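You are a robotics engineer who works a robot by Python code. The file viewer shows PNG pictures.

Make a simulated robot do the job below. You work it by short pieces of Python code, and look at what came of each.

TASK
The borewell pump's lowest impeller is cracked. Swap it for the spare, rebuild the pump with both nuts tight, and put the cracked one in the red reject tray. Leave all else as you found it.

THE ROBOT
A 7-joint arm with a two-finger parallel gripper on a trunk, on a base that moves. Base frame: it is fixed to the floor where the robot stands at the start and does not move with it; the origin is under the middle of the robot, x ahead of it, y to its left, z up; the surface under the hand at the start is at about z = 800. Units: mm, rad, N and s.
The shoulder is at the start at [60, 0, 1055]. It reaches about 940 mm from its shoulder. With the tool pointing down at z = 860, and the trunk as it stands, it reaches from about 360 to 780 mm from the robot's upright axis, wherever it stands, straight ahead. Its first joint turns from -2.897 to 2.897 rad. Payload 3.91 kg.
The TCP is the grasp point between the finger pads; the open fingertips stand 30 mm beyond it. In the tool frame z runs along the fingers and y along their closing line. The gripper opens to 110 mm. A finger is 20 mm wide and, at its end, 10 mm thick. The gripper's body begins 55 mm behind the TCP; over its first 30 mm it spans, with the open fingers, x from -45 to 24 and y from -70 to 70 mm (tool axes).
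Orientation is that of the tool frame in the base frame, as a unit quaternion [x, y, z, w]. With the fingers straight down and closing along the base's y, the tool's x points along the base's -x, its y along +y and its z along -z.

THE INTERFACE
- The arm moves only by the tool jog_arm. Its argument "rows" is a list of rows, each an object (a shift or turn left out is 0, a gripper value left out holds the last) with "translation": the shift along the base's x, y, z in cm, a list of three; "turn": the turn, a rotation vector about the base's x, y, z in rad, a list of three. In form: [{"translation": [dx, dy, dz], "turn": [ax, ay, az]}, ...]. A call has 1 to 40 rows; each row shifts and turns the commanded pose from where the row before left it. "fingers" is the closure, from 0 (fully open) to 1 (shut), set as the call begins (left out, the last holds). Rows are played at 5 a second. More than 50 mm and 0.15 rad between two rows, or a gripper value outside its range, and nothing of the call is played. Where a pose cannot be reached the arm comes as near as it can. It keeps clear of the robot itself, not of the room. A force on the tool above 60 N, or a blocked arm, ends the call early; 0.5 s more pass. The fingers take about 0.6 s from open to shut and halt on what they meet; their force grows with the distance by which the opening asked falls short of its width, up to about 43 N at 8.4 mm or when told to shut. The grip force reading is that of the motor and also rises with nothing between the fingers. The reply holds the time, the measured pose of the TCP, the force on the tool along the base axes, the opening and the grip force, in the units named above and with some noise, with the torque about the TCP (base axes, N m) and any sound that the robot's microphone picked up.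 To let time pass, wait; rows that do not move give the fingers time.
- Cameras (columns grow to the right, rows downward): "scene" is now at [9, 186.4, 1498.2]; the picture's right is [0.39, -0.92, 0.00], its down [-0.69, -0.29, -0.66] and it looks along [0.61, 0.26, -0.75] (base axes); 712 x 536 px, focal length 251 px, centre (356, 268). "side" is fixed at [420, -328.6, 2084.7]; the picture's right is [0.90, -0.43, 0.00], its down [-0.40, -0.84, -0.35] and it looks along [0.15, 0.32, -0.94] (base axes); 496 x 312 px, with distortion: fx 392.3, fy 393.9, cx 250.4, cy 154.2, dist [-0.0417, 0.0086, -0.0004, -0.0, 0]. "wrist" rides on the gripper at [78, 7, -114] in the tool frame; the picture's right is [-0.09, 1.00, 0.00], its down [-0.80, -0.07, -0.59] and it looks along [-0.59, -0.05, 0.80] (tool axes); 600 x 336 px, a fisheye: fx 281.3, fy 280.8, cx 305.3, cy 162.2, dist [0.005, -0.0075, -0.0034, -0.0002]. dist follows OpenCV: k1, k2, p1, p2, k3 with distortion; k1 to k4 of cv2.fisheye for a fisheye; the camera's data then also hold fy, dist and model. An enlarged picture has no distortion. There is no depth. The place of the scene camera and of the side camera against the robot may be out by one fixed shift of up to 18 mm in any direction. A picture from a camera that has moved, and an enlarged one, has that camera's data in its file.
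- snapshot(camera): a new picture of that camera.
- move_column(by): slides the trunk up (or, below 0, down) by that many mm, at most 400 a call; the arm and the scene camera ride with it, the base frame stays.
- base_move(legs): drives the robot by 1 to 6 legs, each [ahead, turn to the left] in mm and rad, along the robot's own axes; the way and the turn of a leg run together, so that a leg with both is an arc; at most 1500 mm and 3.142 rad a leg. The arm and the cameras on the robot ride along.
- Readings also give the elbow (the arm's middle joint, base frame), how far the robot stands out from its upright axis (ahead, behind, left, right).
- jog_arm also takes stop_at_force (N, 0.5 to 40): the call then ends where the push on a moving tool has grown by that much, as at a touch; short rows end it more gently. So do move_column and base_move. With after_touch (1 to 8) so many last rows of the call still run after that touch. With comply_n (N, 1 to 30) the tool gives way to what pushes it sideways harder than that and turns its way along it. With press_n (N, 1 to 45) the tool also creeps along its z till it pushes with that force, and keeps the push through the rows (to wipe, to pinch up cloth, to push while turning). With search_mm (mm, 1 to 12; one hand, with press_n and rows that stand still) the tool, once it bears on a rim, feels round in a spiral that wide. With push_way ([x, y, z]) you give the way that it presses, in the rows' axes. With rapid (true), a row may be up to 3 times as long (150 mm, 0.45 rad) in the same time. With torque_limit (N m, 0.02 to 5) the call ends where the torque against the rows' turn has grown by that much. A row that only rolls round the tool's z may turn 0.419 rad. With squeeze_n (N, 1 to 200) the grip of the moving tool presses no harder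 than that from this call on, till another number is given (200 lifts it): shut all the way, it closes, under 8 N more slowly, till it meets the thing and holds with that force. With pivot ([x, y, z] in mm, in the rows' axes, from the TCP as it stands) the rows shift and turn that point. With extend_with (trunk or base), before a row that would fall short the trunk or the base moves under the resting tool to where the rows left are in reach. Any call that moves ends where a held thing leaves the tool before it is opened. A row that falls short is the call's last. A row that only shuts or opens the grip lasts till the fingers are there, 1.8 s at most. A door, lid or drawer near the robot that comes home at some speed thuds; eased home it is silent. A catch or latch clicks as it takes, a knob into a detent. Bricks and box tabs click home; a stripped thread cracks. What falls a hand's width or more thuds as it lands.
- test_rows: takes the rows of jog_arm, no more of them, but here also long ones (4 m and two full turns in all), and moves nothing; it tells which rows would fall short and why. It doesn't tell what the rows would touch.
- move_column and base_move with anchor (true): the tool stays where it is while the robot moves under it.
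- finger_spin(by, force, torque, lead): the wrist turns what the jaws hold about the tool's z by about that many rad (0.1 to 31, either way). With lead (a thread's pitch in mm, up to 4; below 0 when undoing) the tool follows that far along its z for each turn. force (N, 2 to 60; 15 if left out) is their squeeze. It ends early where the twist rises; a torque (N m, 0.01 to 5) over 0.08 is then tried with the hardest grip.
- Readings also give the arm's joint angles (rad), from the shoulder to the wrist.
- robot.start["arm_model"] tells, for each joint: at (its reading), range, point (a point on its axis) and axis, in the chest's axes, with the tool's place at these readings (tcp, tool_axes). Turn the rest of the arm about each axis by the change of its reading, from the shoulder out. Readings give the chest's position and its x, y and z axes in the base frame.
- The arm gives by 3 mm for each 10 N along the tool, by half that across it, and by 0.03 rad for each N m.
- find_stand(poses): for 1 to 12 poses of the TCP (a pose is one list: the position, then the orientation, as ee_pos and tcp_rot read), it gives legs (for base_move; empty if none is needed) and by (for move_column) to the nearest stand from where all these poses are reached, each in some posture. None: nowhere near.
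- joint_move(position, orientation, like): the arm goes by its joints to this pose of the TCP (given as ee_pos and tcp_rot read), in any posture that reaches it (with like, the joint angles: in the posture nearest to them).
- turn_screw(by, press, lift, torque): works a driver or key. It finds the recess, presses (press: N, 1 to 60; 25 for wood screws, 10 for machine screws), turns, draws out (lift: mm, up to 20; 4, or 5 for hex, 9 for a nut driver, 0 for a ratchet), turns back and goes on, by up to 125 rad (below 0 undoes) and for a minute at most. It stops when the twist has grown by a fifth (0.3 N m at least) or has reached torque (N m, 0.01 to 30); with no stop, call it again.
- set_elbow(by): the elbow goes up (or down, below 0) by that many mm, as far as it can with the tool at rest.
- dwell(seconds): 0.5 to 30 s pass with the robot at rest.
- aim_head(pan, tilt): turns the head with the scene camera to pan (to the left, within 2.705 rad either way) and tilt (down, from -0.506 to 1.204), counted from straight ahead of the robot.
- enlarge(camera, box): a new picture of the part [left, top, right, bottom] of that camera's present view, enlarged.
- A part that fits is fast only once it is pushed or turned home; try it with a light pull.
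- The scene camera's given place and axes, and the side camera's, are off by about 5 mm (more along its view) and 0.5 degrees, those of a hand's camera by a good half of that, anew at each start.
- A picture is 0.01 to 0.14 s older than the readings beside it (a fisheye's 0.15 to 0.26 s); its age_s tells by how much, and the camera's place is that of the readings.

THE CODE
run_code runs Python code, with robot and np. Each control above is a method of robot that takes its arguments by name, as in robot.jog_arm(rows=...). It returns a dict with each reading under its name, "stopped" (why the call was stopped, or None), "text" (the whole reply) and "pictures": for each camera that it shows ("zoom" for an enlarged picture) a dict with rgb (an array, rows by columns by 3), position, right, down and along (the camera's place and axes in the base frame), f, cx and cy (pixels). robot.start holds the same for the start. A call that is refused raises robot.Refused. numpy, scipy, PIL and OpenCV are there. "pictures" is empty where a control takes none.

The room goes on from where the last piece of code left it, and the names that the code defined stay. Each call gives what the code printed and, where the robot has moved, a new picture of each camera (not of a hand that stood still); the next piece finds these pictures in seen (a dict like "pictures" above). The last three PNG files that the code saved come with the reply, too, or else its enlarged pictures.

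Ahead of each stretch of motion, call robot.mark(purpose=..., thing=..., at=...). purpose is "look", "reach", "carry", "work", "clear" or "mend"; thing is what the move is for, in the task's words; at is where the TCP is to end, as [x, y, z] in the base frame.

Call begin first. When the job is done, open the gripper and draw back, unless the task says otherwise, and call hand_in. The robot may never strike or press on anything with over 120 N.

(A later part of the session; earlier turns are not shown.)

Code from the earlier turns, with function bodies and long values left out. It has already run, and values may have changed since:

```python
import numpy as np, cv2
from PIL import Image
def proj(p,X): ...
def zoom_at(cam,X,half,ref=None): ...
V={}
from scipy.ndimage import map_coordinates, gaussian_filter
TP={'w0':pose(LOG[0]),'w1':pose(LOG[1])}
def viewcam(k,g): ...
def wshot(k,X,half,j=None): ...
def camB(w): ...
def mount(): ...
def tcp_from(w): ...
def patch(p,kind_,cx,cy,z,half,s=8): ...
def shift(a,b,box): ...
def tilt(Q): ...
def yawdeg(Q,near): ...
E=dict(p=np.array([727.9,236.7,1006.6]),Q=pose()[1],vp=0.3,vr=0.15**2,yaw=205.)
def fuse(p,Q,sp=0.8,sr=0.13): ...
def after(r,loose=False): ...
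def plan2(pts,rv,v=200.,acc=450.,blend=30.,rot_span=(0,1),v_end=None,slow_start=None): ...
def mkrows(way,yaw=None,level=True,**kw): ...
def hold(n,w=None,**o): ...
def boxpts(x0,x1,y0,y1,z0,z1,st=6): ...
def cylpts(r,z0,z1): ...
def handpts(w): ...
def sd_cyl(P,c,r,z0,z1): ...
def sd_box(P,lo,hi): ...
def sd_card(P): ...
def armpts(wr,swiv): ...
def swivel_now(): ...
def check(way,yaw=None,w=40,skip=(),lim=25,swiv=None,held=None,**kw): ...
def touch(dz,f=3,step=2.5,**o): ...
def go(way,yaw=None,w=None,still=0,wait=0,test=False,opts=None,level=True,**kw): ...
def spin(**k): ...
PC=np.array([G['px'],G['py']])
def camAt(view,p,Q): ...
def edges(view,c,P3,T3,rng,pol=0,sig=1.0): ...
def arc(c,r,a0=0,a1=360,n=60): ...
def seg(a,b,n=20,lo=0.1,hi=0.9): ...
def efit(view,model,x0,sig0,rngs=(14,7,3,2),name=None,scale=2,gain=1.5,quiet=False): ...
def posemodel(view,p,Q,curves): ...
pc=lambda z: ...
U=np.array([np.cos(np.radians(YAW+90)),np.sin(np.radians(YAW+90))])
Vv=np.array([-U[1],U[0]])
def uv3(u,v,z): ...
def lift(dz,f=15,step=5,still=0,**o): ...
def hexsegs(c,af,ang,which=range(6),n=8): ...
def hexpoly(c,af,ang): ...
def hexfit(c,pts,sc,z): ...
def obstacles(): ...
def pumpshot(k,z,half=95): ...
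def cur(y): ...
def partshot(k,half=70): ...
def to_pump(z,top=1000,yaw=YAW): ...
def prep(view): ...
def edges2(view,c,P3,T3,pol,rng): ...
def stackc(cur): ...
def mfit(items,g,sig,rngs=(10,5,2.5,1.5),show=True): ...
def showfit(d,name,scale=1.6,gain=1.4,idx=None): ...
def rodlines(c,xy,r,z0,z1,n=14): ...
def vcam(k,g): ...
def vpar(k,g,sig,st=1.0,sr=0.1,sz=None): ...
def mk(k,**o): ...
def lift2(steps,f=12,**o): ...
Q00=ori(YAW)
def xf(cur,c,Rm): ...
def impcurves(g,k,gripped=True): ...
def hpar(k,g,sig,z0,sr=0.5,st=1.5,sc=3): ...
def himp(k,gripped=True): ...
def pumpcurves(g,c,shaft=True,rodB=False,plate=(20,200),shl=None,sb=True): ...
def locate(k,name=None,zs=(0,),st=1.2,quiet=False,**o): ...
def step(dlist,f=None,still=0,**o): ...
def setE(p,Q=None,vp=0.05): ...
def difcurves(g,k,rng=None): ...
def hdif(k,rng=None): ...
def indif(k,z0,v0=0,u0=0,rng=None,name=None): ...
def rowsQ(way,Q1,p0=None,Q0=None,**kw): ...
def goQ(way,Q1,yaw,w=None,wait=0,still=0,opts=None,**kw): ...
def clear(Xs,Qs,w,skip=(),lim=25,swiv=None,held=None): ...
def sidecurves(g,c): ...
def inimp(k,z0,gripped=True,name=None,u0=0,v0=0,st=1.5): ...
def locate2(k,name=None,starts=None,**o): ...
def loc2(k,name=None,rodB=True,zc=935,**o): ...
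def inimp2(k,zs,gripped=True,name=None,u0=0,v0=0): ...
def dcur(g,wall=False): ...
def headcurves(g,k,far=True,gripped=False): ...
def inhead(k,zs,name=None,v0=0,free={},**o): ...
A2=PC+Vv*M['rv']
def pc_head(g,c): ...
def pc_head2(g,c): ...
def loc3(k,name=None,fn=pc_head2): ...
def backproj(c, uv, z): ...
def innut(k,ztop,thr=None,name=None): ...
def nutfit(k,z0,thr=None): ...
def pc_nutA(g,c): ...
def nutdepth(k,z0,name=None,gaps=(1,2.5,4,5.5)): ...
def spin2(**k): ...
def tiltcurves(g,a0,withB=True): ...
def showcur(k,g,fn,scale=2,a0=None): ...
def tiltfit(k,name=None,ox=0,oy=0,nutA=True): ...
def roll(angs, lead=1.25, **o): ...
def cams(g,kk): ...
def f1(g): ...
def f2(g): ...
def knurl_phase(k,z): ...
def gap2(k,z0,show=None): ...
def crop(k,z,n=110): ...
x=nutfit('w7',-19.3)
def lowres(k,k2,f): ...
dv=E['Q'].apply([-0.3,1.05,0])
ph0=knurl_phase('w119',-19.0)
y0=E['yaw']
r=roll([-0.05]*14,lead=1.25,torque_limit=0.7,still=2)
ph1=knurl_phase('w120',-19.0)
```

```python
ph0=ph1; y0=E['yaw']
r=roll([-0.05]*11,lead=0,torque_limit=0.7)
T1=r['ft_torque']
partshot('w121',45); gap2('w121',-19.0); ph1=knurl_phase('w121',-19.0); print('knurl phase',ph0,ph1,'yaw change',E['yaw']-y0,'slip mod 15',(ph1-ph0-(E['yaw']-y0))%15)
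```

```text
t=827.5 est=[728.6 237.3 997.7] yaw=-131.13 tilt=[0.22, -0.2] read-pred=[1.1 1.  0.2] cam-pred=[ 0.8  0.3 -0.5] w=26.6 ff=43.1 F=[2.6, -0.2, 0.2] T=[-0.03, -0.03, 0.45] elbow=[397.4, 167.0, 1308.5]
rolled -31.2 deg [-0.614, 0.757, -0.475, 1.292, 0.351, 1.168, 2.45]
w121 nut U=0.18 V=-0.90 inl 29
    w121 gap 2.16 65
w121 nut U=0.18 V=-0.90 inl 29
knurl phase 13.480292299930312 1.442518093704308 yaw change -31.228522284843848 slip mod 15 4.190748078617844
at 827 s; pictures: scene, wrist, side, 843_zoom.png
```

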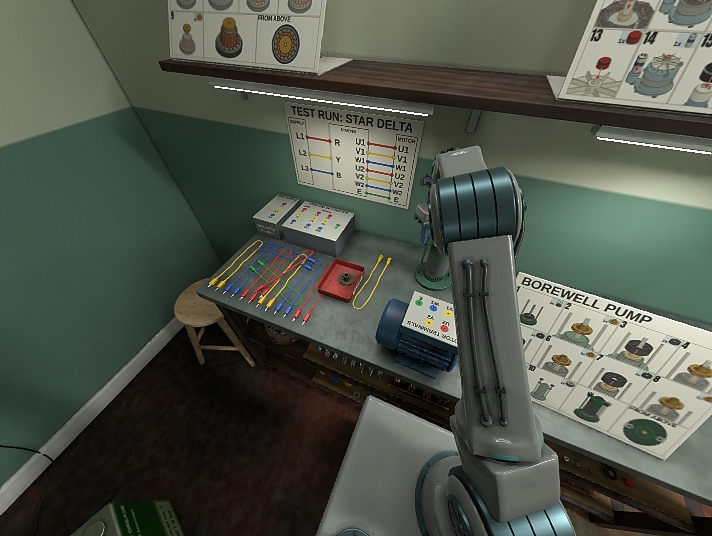

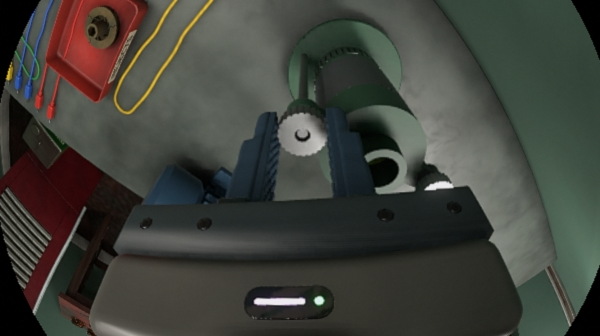

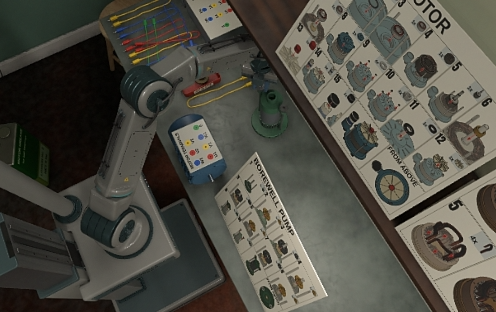

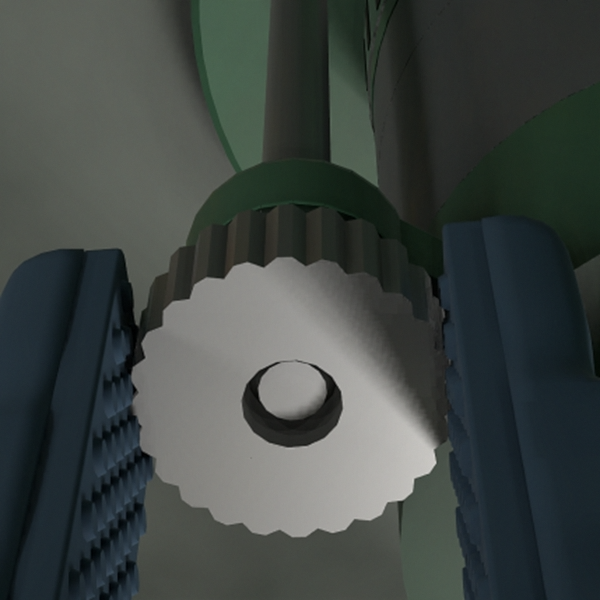

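```python
ph0=ph1; y0=E['yaw']
r=roll([-0.12,-0.15,-0.13],lead=0,torque_limit=0.7)
partshot('w122',45); gap2('w122',-19.0); ph1=knurl_phase('w122',-19.0); print('knurl phase',ph0,ph1,'yaw change',E['yaw']-y0,'slip mod 15',(ph1-ph0-(E['yaw']-y0))%15)
def hole_phase(k,z,yaw):
    c=camAt(V[k],np.zeros(3),Q00); im=np.asarray(V[k]['rgb']).astype(float).mean(2)
    u0,v0=innut(k,z); C_=np.r_[u0*U+v0*Vv,z]; ths=np.radians(np.arange(-200,20,1.0)); rr=[]
    for a in ths:
        dvec=np.r_[np.cos(a)*U+np.sin(a)*Vv,0]; rs=np.arange(3.9,4.8,0.005); uv=proj(c,C_+rs[:,None]*dvec)
        pr=map_coordinates(im,[uv[:,1]-0.5,uv[:,0]-0.5],order=3); gd=gaussian_filter(np.gradient(pr),8); rr.append(rs[gd.argmax()])
    rr=np.array(rr); rr=rr-gaussian_filter(rr,15); s=np.mean(rr*np.exp(1j*16*ths))
    return (np.degrees(np.angle(s))/16+yaw)%22.5,abs(s)*2
for k,yw in (('w119',-60.14),('w120',-99.91),('w121',-131.13),('w122',E['yaw'])): print(k,np.round(hole_phase(k,-19.0,yw),3).tolist())
```

```text
t=828.5 est=[728.2 237.  997.9] yaw=-154.08 tilt=[0.11, -0.29] read-pred=[-0.  -0.   0.3] cam-pred=[-1.2 -1.   0.4] w=27.0 ff=43.0 F=[-1.7, -0.8, 0.0] T=[0.0, 0.05, 0.32] elbow=[393.4, 178.4, 1301.3]
rolled -22.9 deg [-0.663, 0.777, -0.562, 1.293, 0.415, 1.18, 2.813]
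w122 nut U=0.04 V=-0.13 inl 35
    w122 gap 2.13 63
w122 nut U=0.04 V=-0.13 inl 35
knurl phase 1.442518093704308 12.71839544963197 yaw change -22.947130802076657 slip mod 15 4.223008158004319
w119 nut U=0.05 V=-0.63 inl 42
w119 [3.9, 0.032]
w120 nut U=0.10 V=-0.66 inl 31
w120 [5.886, 0.033]
w121 nut U=0.18 V=-0.90 inl 29
w121 [16.345, 0.031]
w122 nut U=0.04 V=-0.13 inl 35
w122 [19.351, 0.023]
at 828 s; pictures: scene, wrist, side, 848_zoom.png
```

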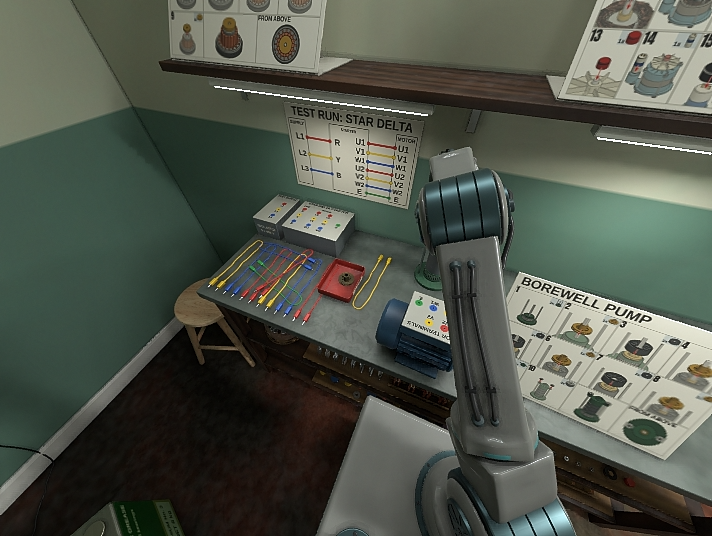

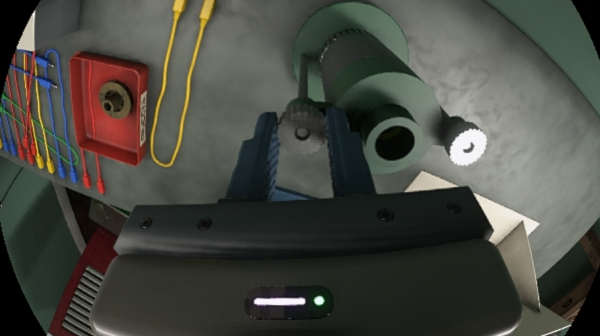

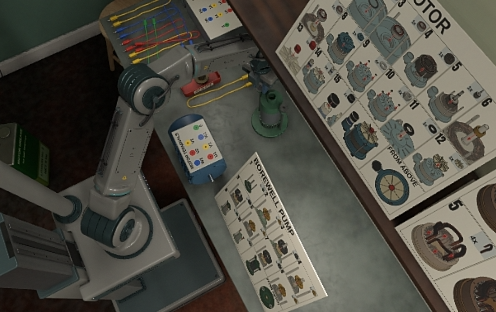

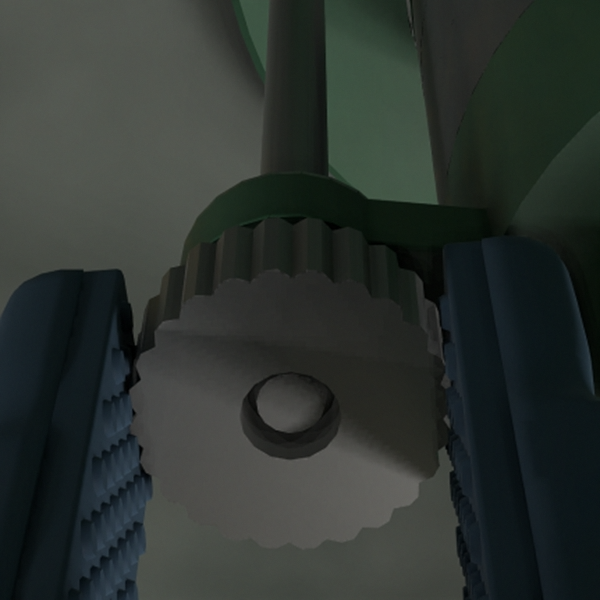

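```python
ph0=ph1; hp0=hole_phase('w122',-19.0,E['yaw'])[0]
r=spin2(by=2.5,force=30,torque=0.6,lead=1.25)
partshot('w123',45); x=nutfit('w123',-18.8); gap2('w123',-18.8); ph1=knurl_phase('w123',-18.8); hp1=hole_phase('w123',-18.8,E['yaw'])
print('knurl change mod 15',(ph1-ph0)%15-15,'hole change mod 22.5',(hp1[0]-hp0)%22.5-22.5,hp1[1])
V['c123']=zoom_at('scene',[PC[0],PC[1],920],48)
```

```text
w122 nut U=0.04 V=-0.13 inl 35
t=850.2 est=[728.1 236.5 997.4] yaw=-116.83 tilt=[-0.17, 0.1] read-pred=[ 0.3 -0.9 -0. ] cam-pred=[-0.4 -0.2 -1.1] w=42.1 ff=0.1 F=[1.1, 0.1, 0.2] T=[0.02, 0.01, 0.0] elbow=[403.7, 162.3, 1306.8]
     mean force: [0.02, 0.02, 0.12] | fingers rolled: 2.496 | strokes: 3
[-0.583, 0.754, -0.419, 1.286, 0.305, 1.166, 2.232]
w123 nut U=0.03 V=-1.03 inl 41
w123 U,V,Ztop [0.01, -1.26, -19.14] n 360 120 mean res -0.002 -0.025
w123 nut U=0.03 V=-1.03 inl 41
    w123 gap 2.15 72
w123 nut U=0.03 V=-1.03 inl 41
w123 nut U=0.03 V=-1.03 inl 41
knurl change mod 15 -0.49367864011730944 hole change mod 22.5 -0.19214313590784116 0.03301735178097474
at 850 s; pictures: scene, wrist, side, 853_zoom.png, 855_zoom.png
```

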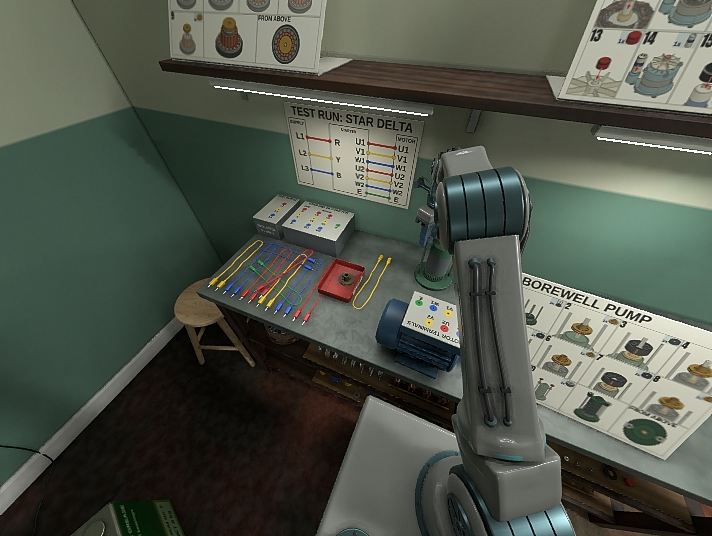

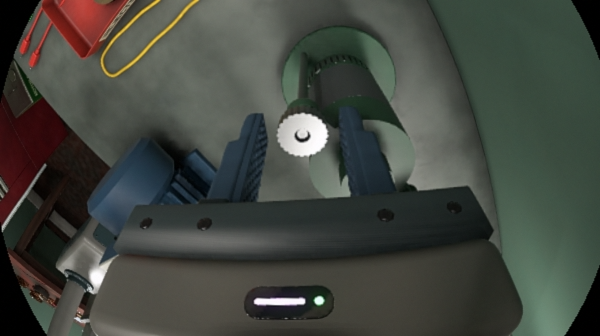

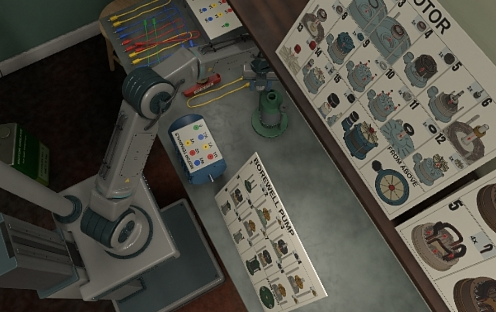

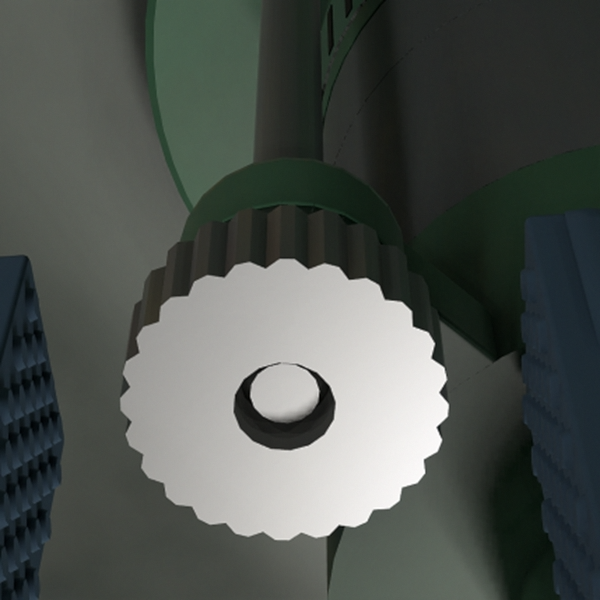

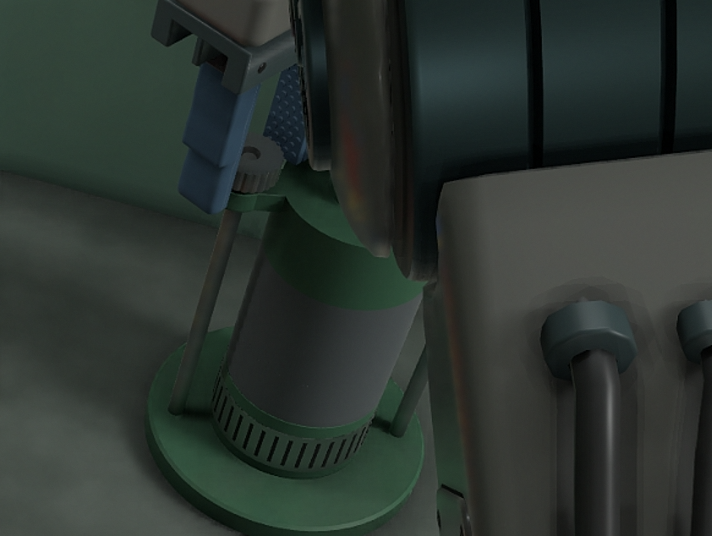

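```python
end=np.array([590,300,1065.])
way=[np.r_[A2,1026],(650,270,1030),end]
kw=dict(blend=[12,40],v=170,slow_start=(12,60),rot_span=(0.25,1))
check(way,-60,42,lim=30,**kw)
robot.mark(purpose='clear',thing='pump',at=[float(a) for a in end])
r=go(way,-60,still=2,**kw)
V['sF']=zoom_at('side',[680,260,830],95); V['sF2']=zoom_at('side',[PC[0],PC[1],900],40); V['cF']=zoom_at('scene',[600,440,810],60)
for k,fn in (('sF','a.png'),('sF2','b.png'),('cF','c.png')):
    im=np.clip(np.asarray(V[k]['rgb'])*1.3,0,255).astype(np.uint8); Image.fromarray(im).resize((im.shape[1]*2,im.shape[0]*2),Image.BICUBIC).save(fn)
```

```text
swivel 17 finger-stack 3 at [728, 236, 997]; finger-spout 11 at [728, 236, 1006]; finger-rodA 17 at [728, 236, 997]; body-lampL 19 at [629, 281, 1043]; finger-shaft 24 at [728, 236, 997]
t=852.9 est=[ 589.9  299.9 1065.5] yaw=-60.16 tilt=[0.21, -0.02] read-pred=[-0.1 -1.3  2. ] cam-pred=[-0.4  0.9  0.1] w=42.1 ff=0.0 F=[0.5, -0.1, 0.2] T=[-0.02, -0.01, -0.01] elbow=[303.0, 125.7, 1388.7]
     mean force: [-0.36, 0.21, -0.2]
at 853 s; pictures: scene, wrist, side, a.png, b.png, c.png
```

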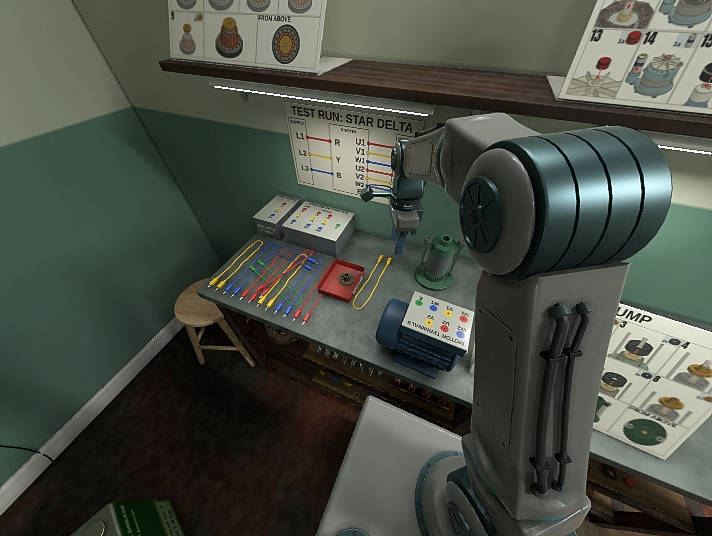

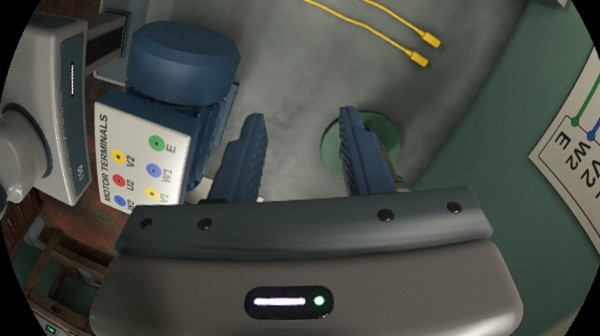

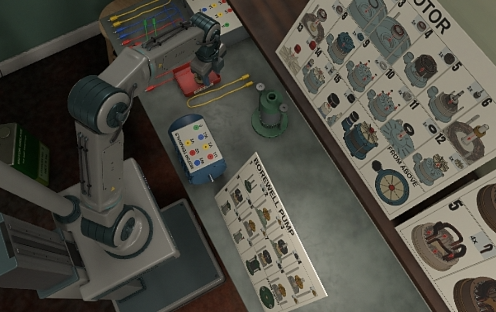

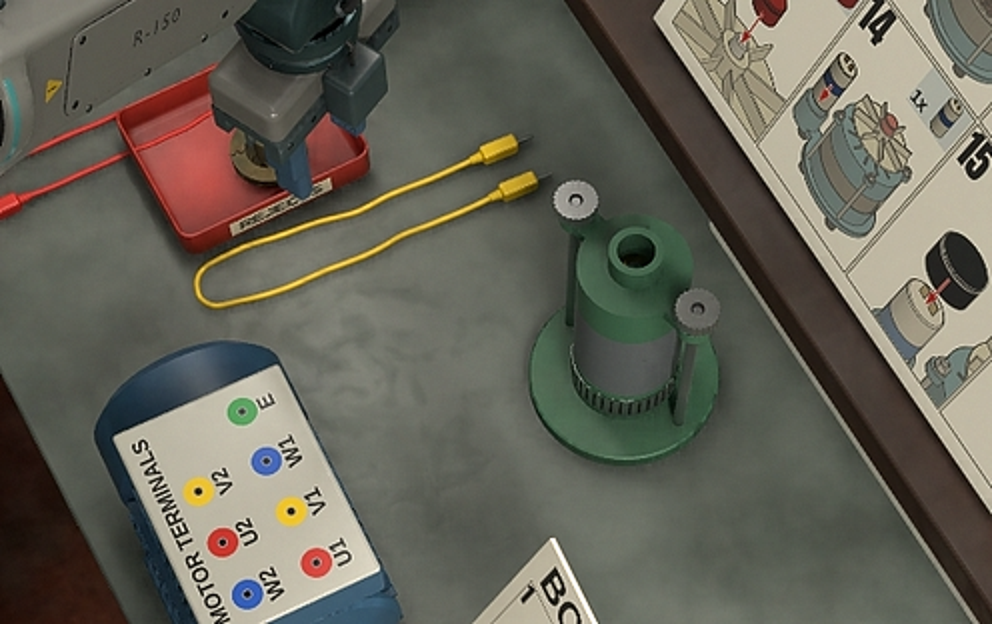

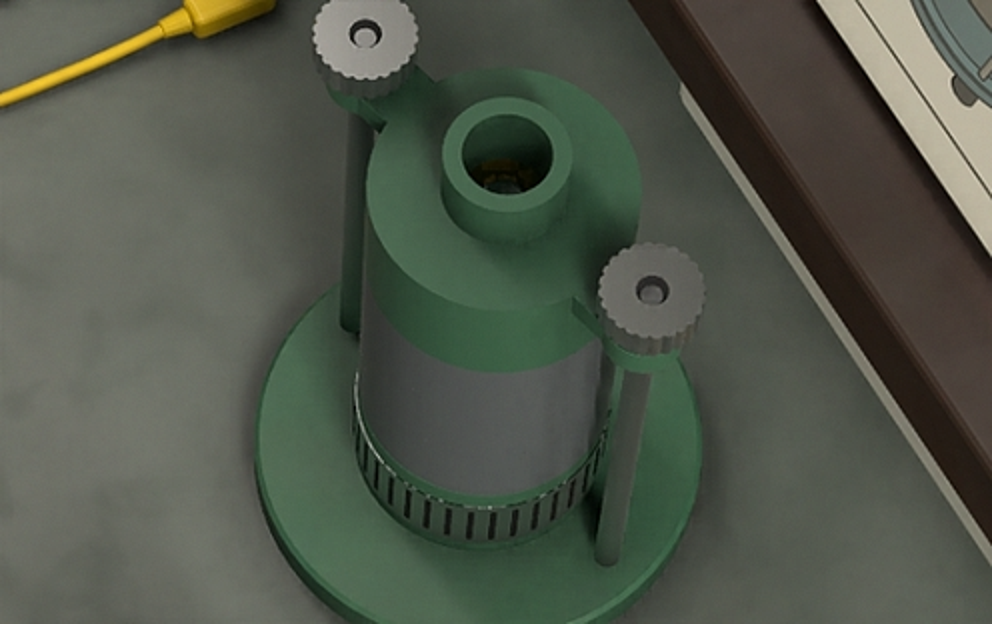

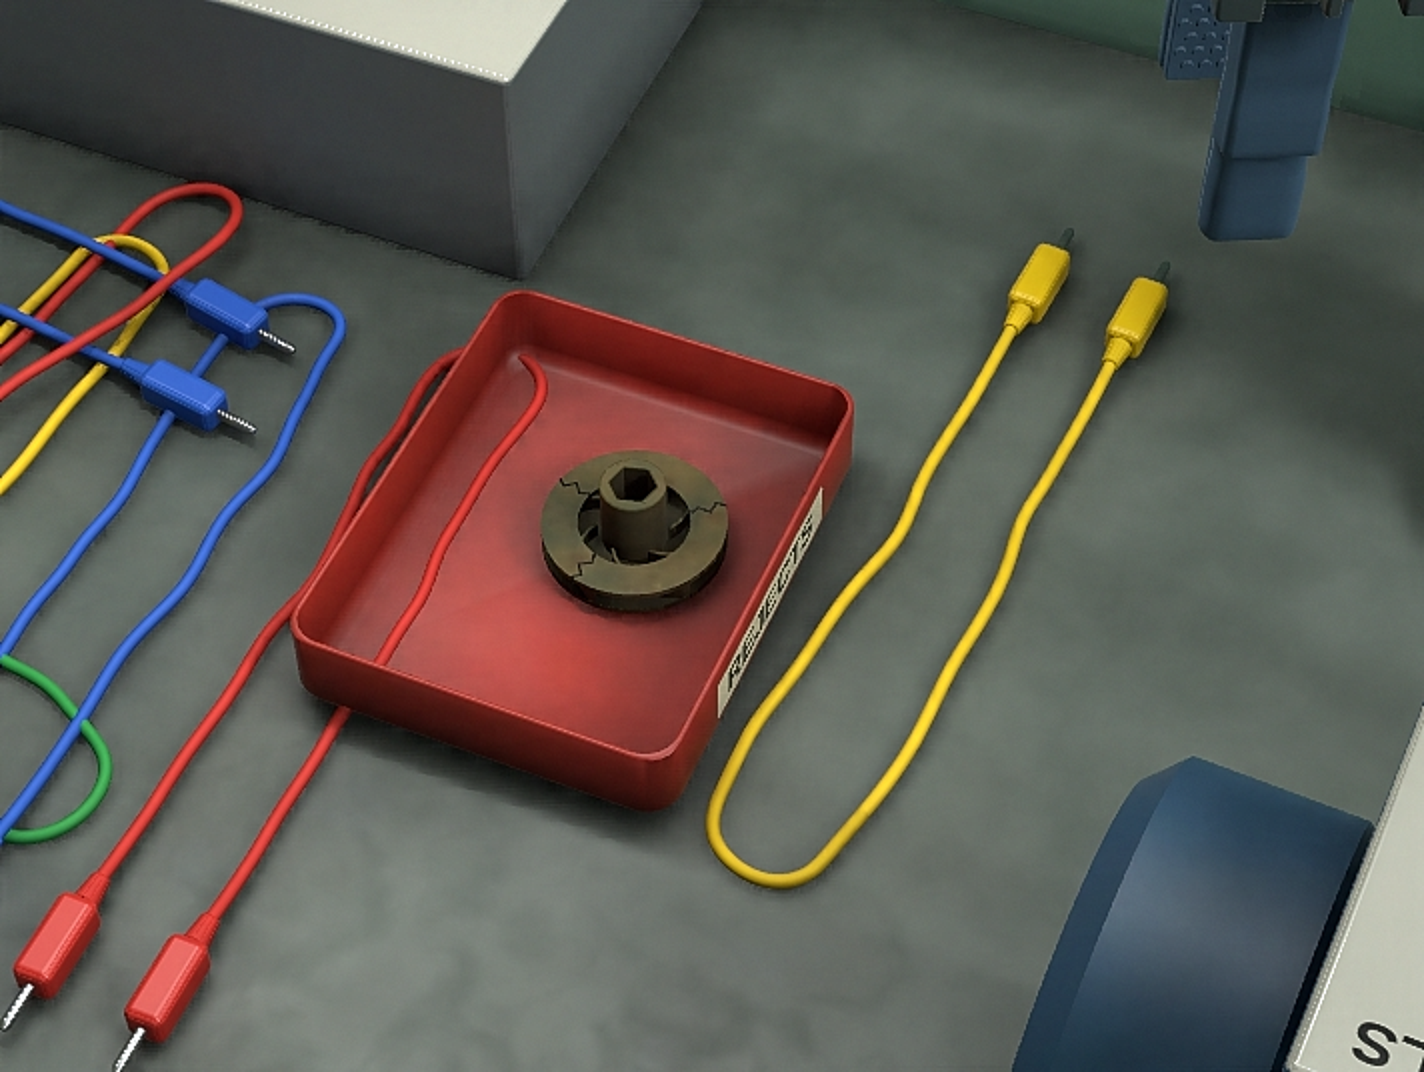

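```python
a=np.asarray(robot.start['pictures']['side']['rgb']).astype(np.uint8); b=np.asarray(robot.snapshot(camera='side')['pictures']['side']['rgb']).astype(np.uint8)
Image.fromarray(np.vstack([a,b])).resize((992,1248),Image.BICUBIC).save('a.png')
V['cG']=zoom_at('scene',[PC[0],PC[1],900],48)
Image.fromarray(np.clip(np.asarray(V['cG']['rgb'])*1.4,0,255).astype(np.uint8)).resize((1424,1072),Image.BICUBIC).save('b.png')
```

```text
at 853 s; pictures: a.png, b.png
```

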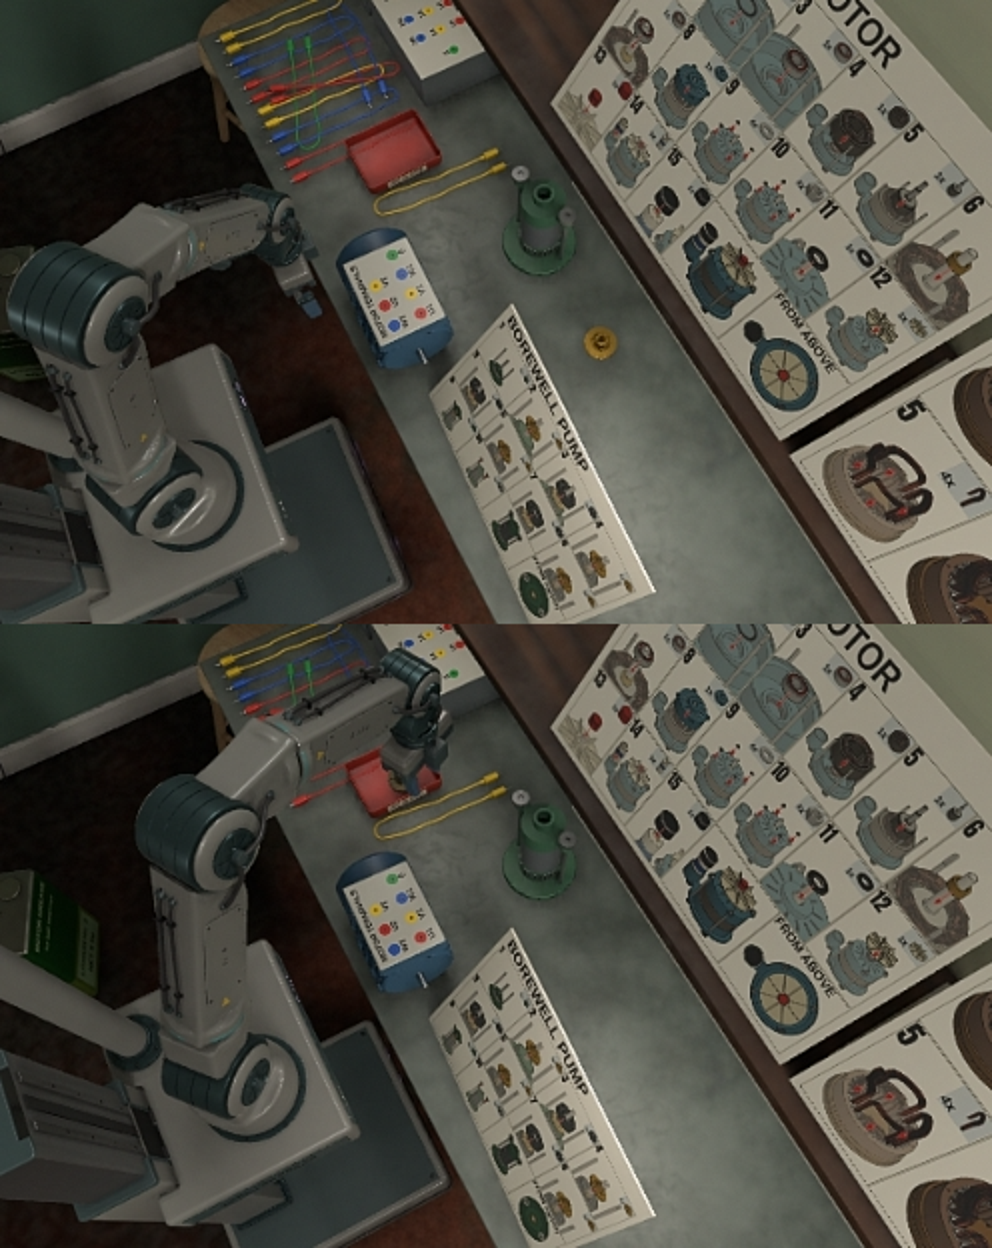

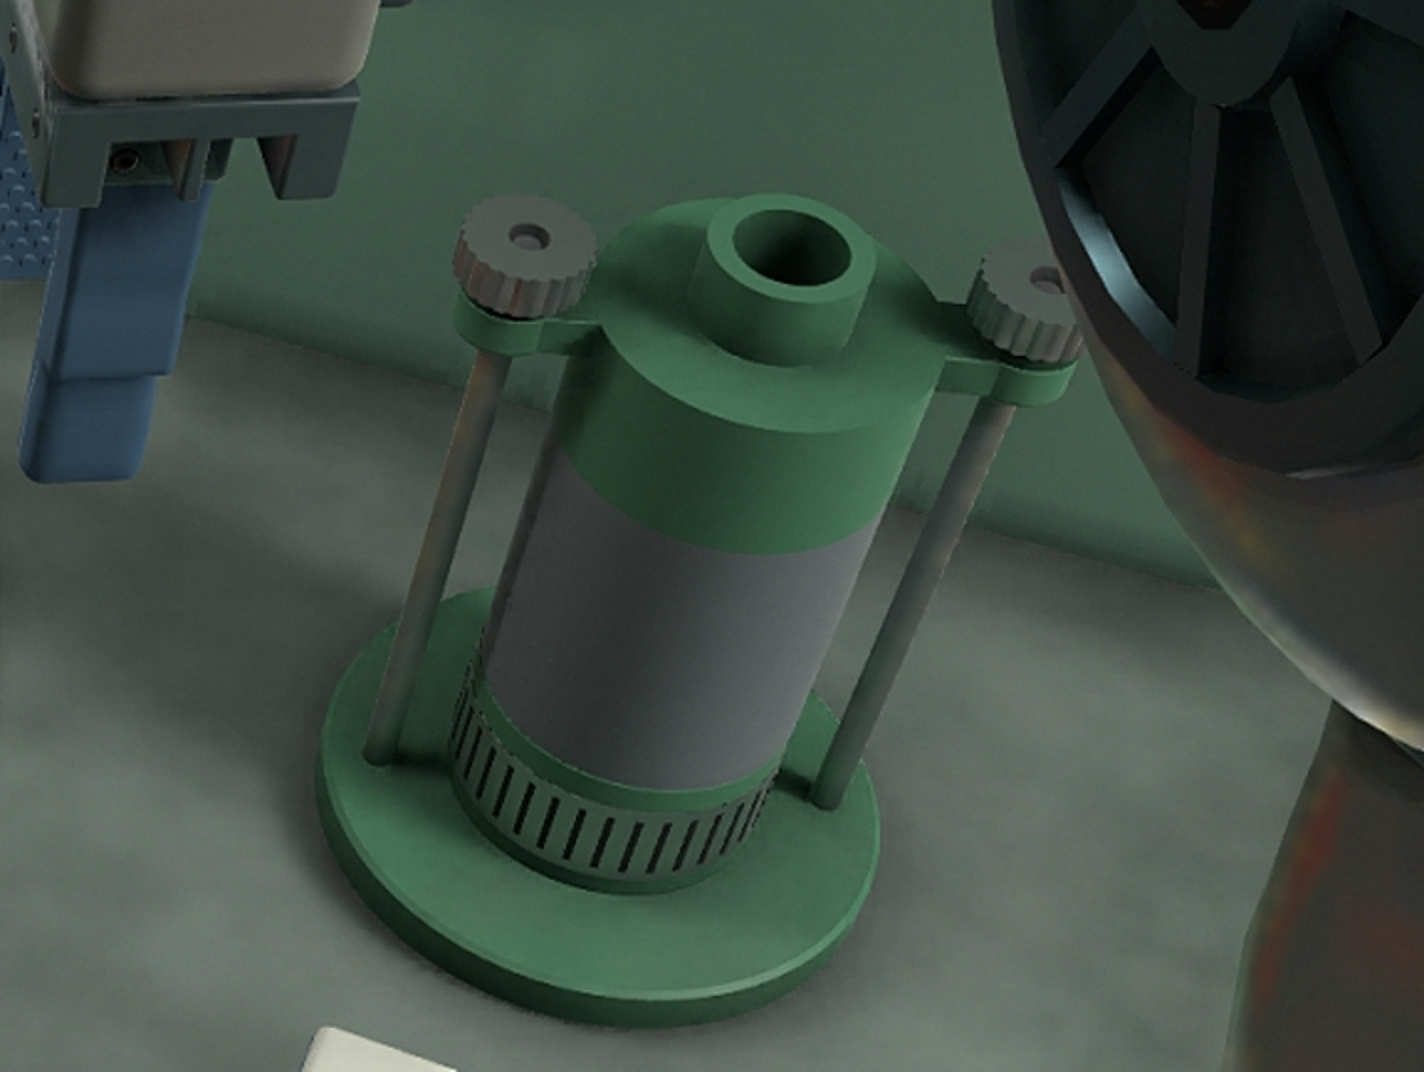

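Request:
hand_in()

```text
Handed in.
```

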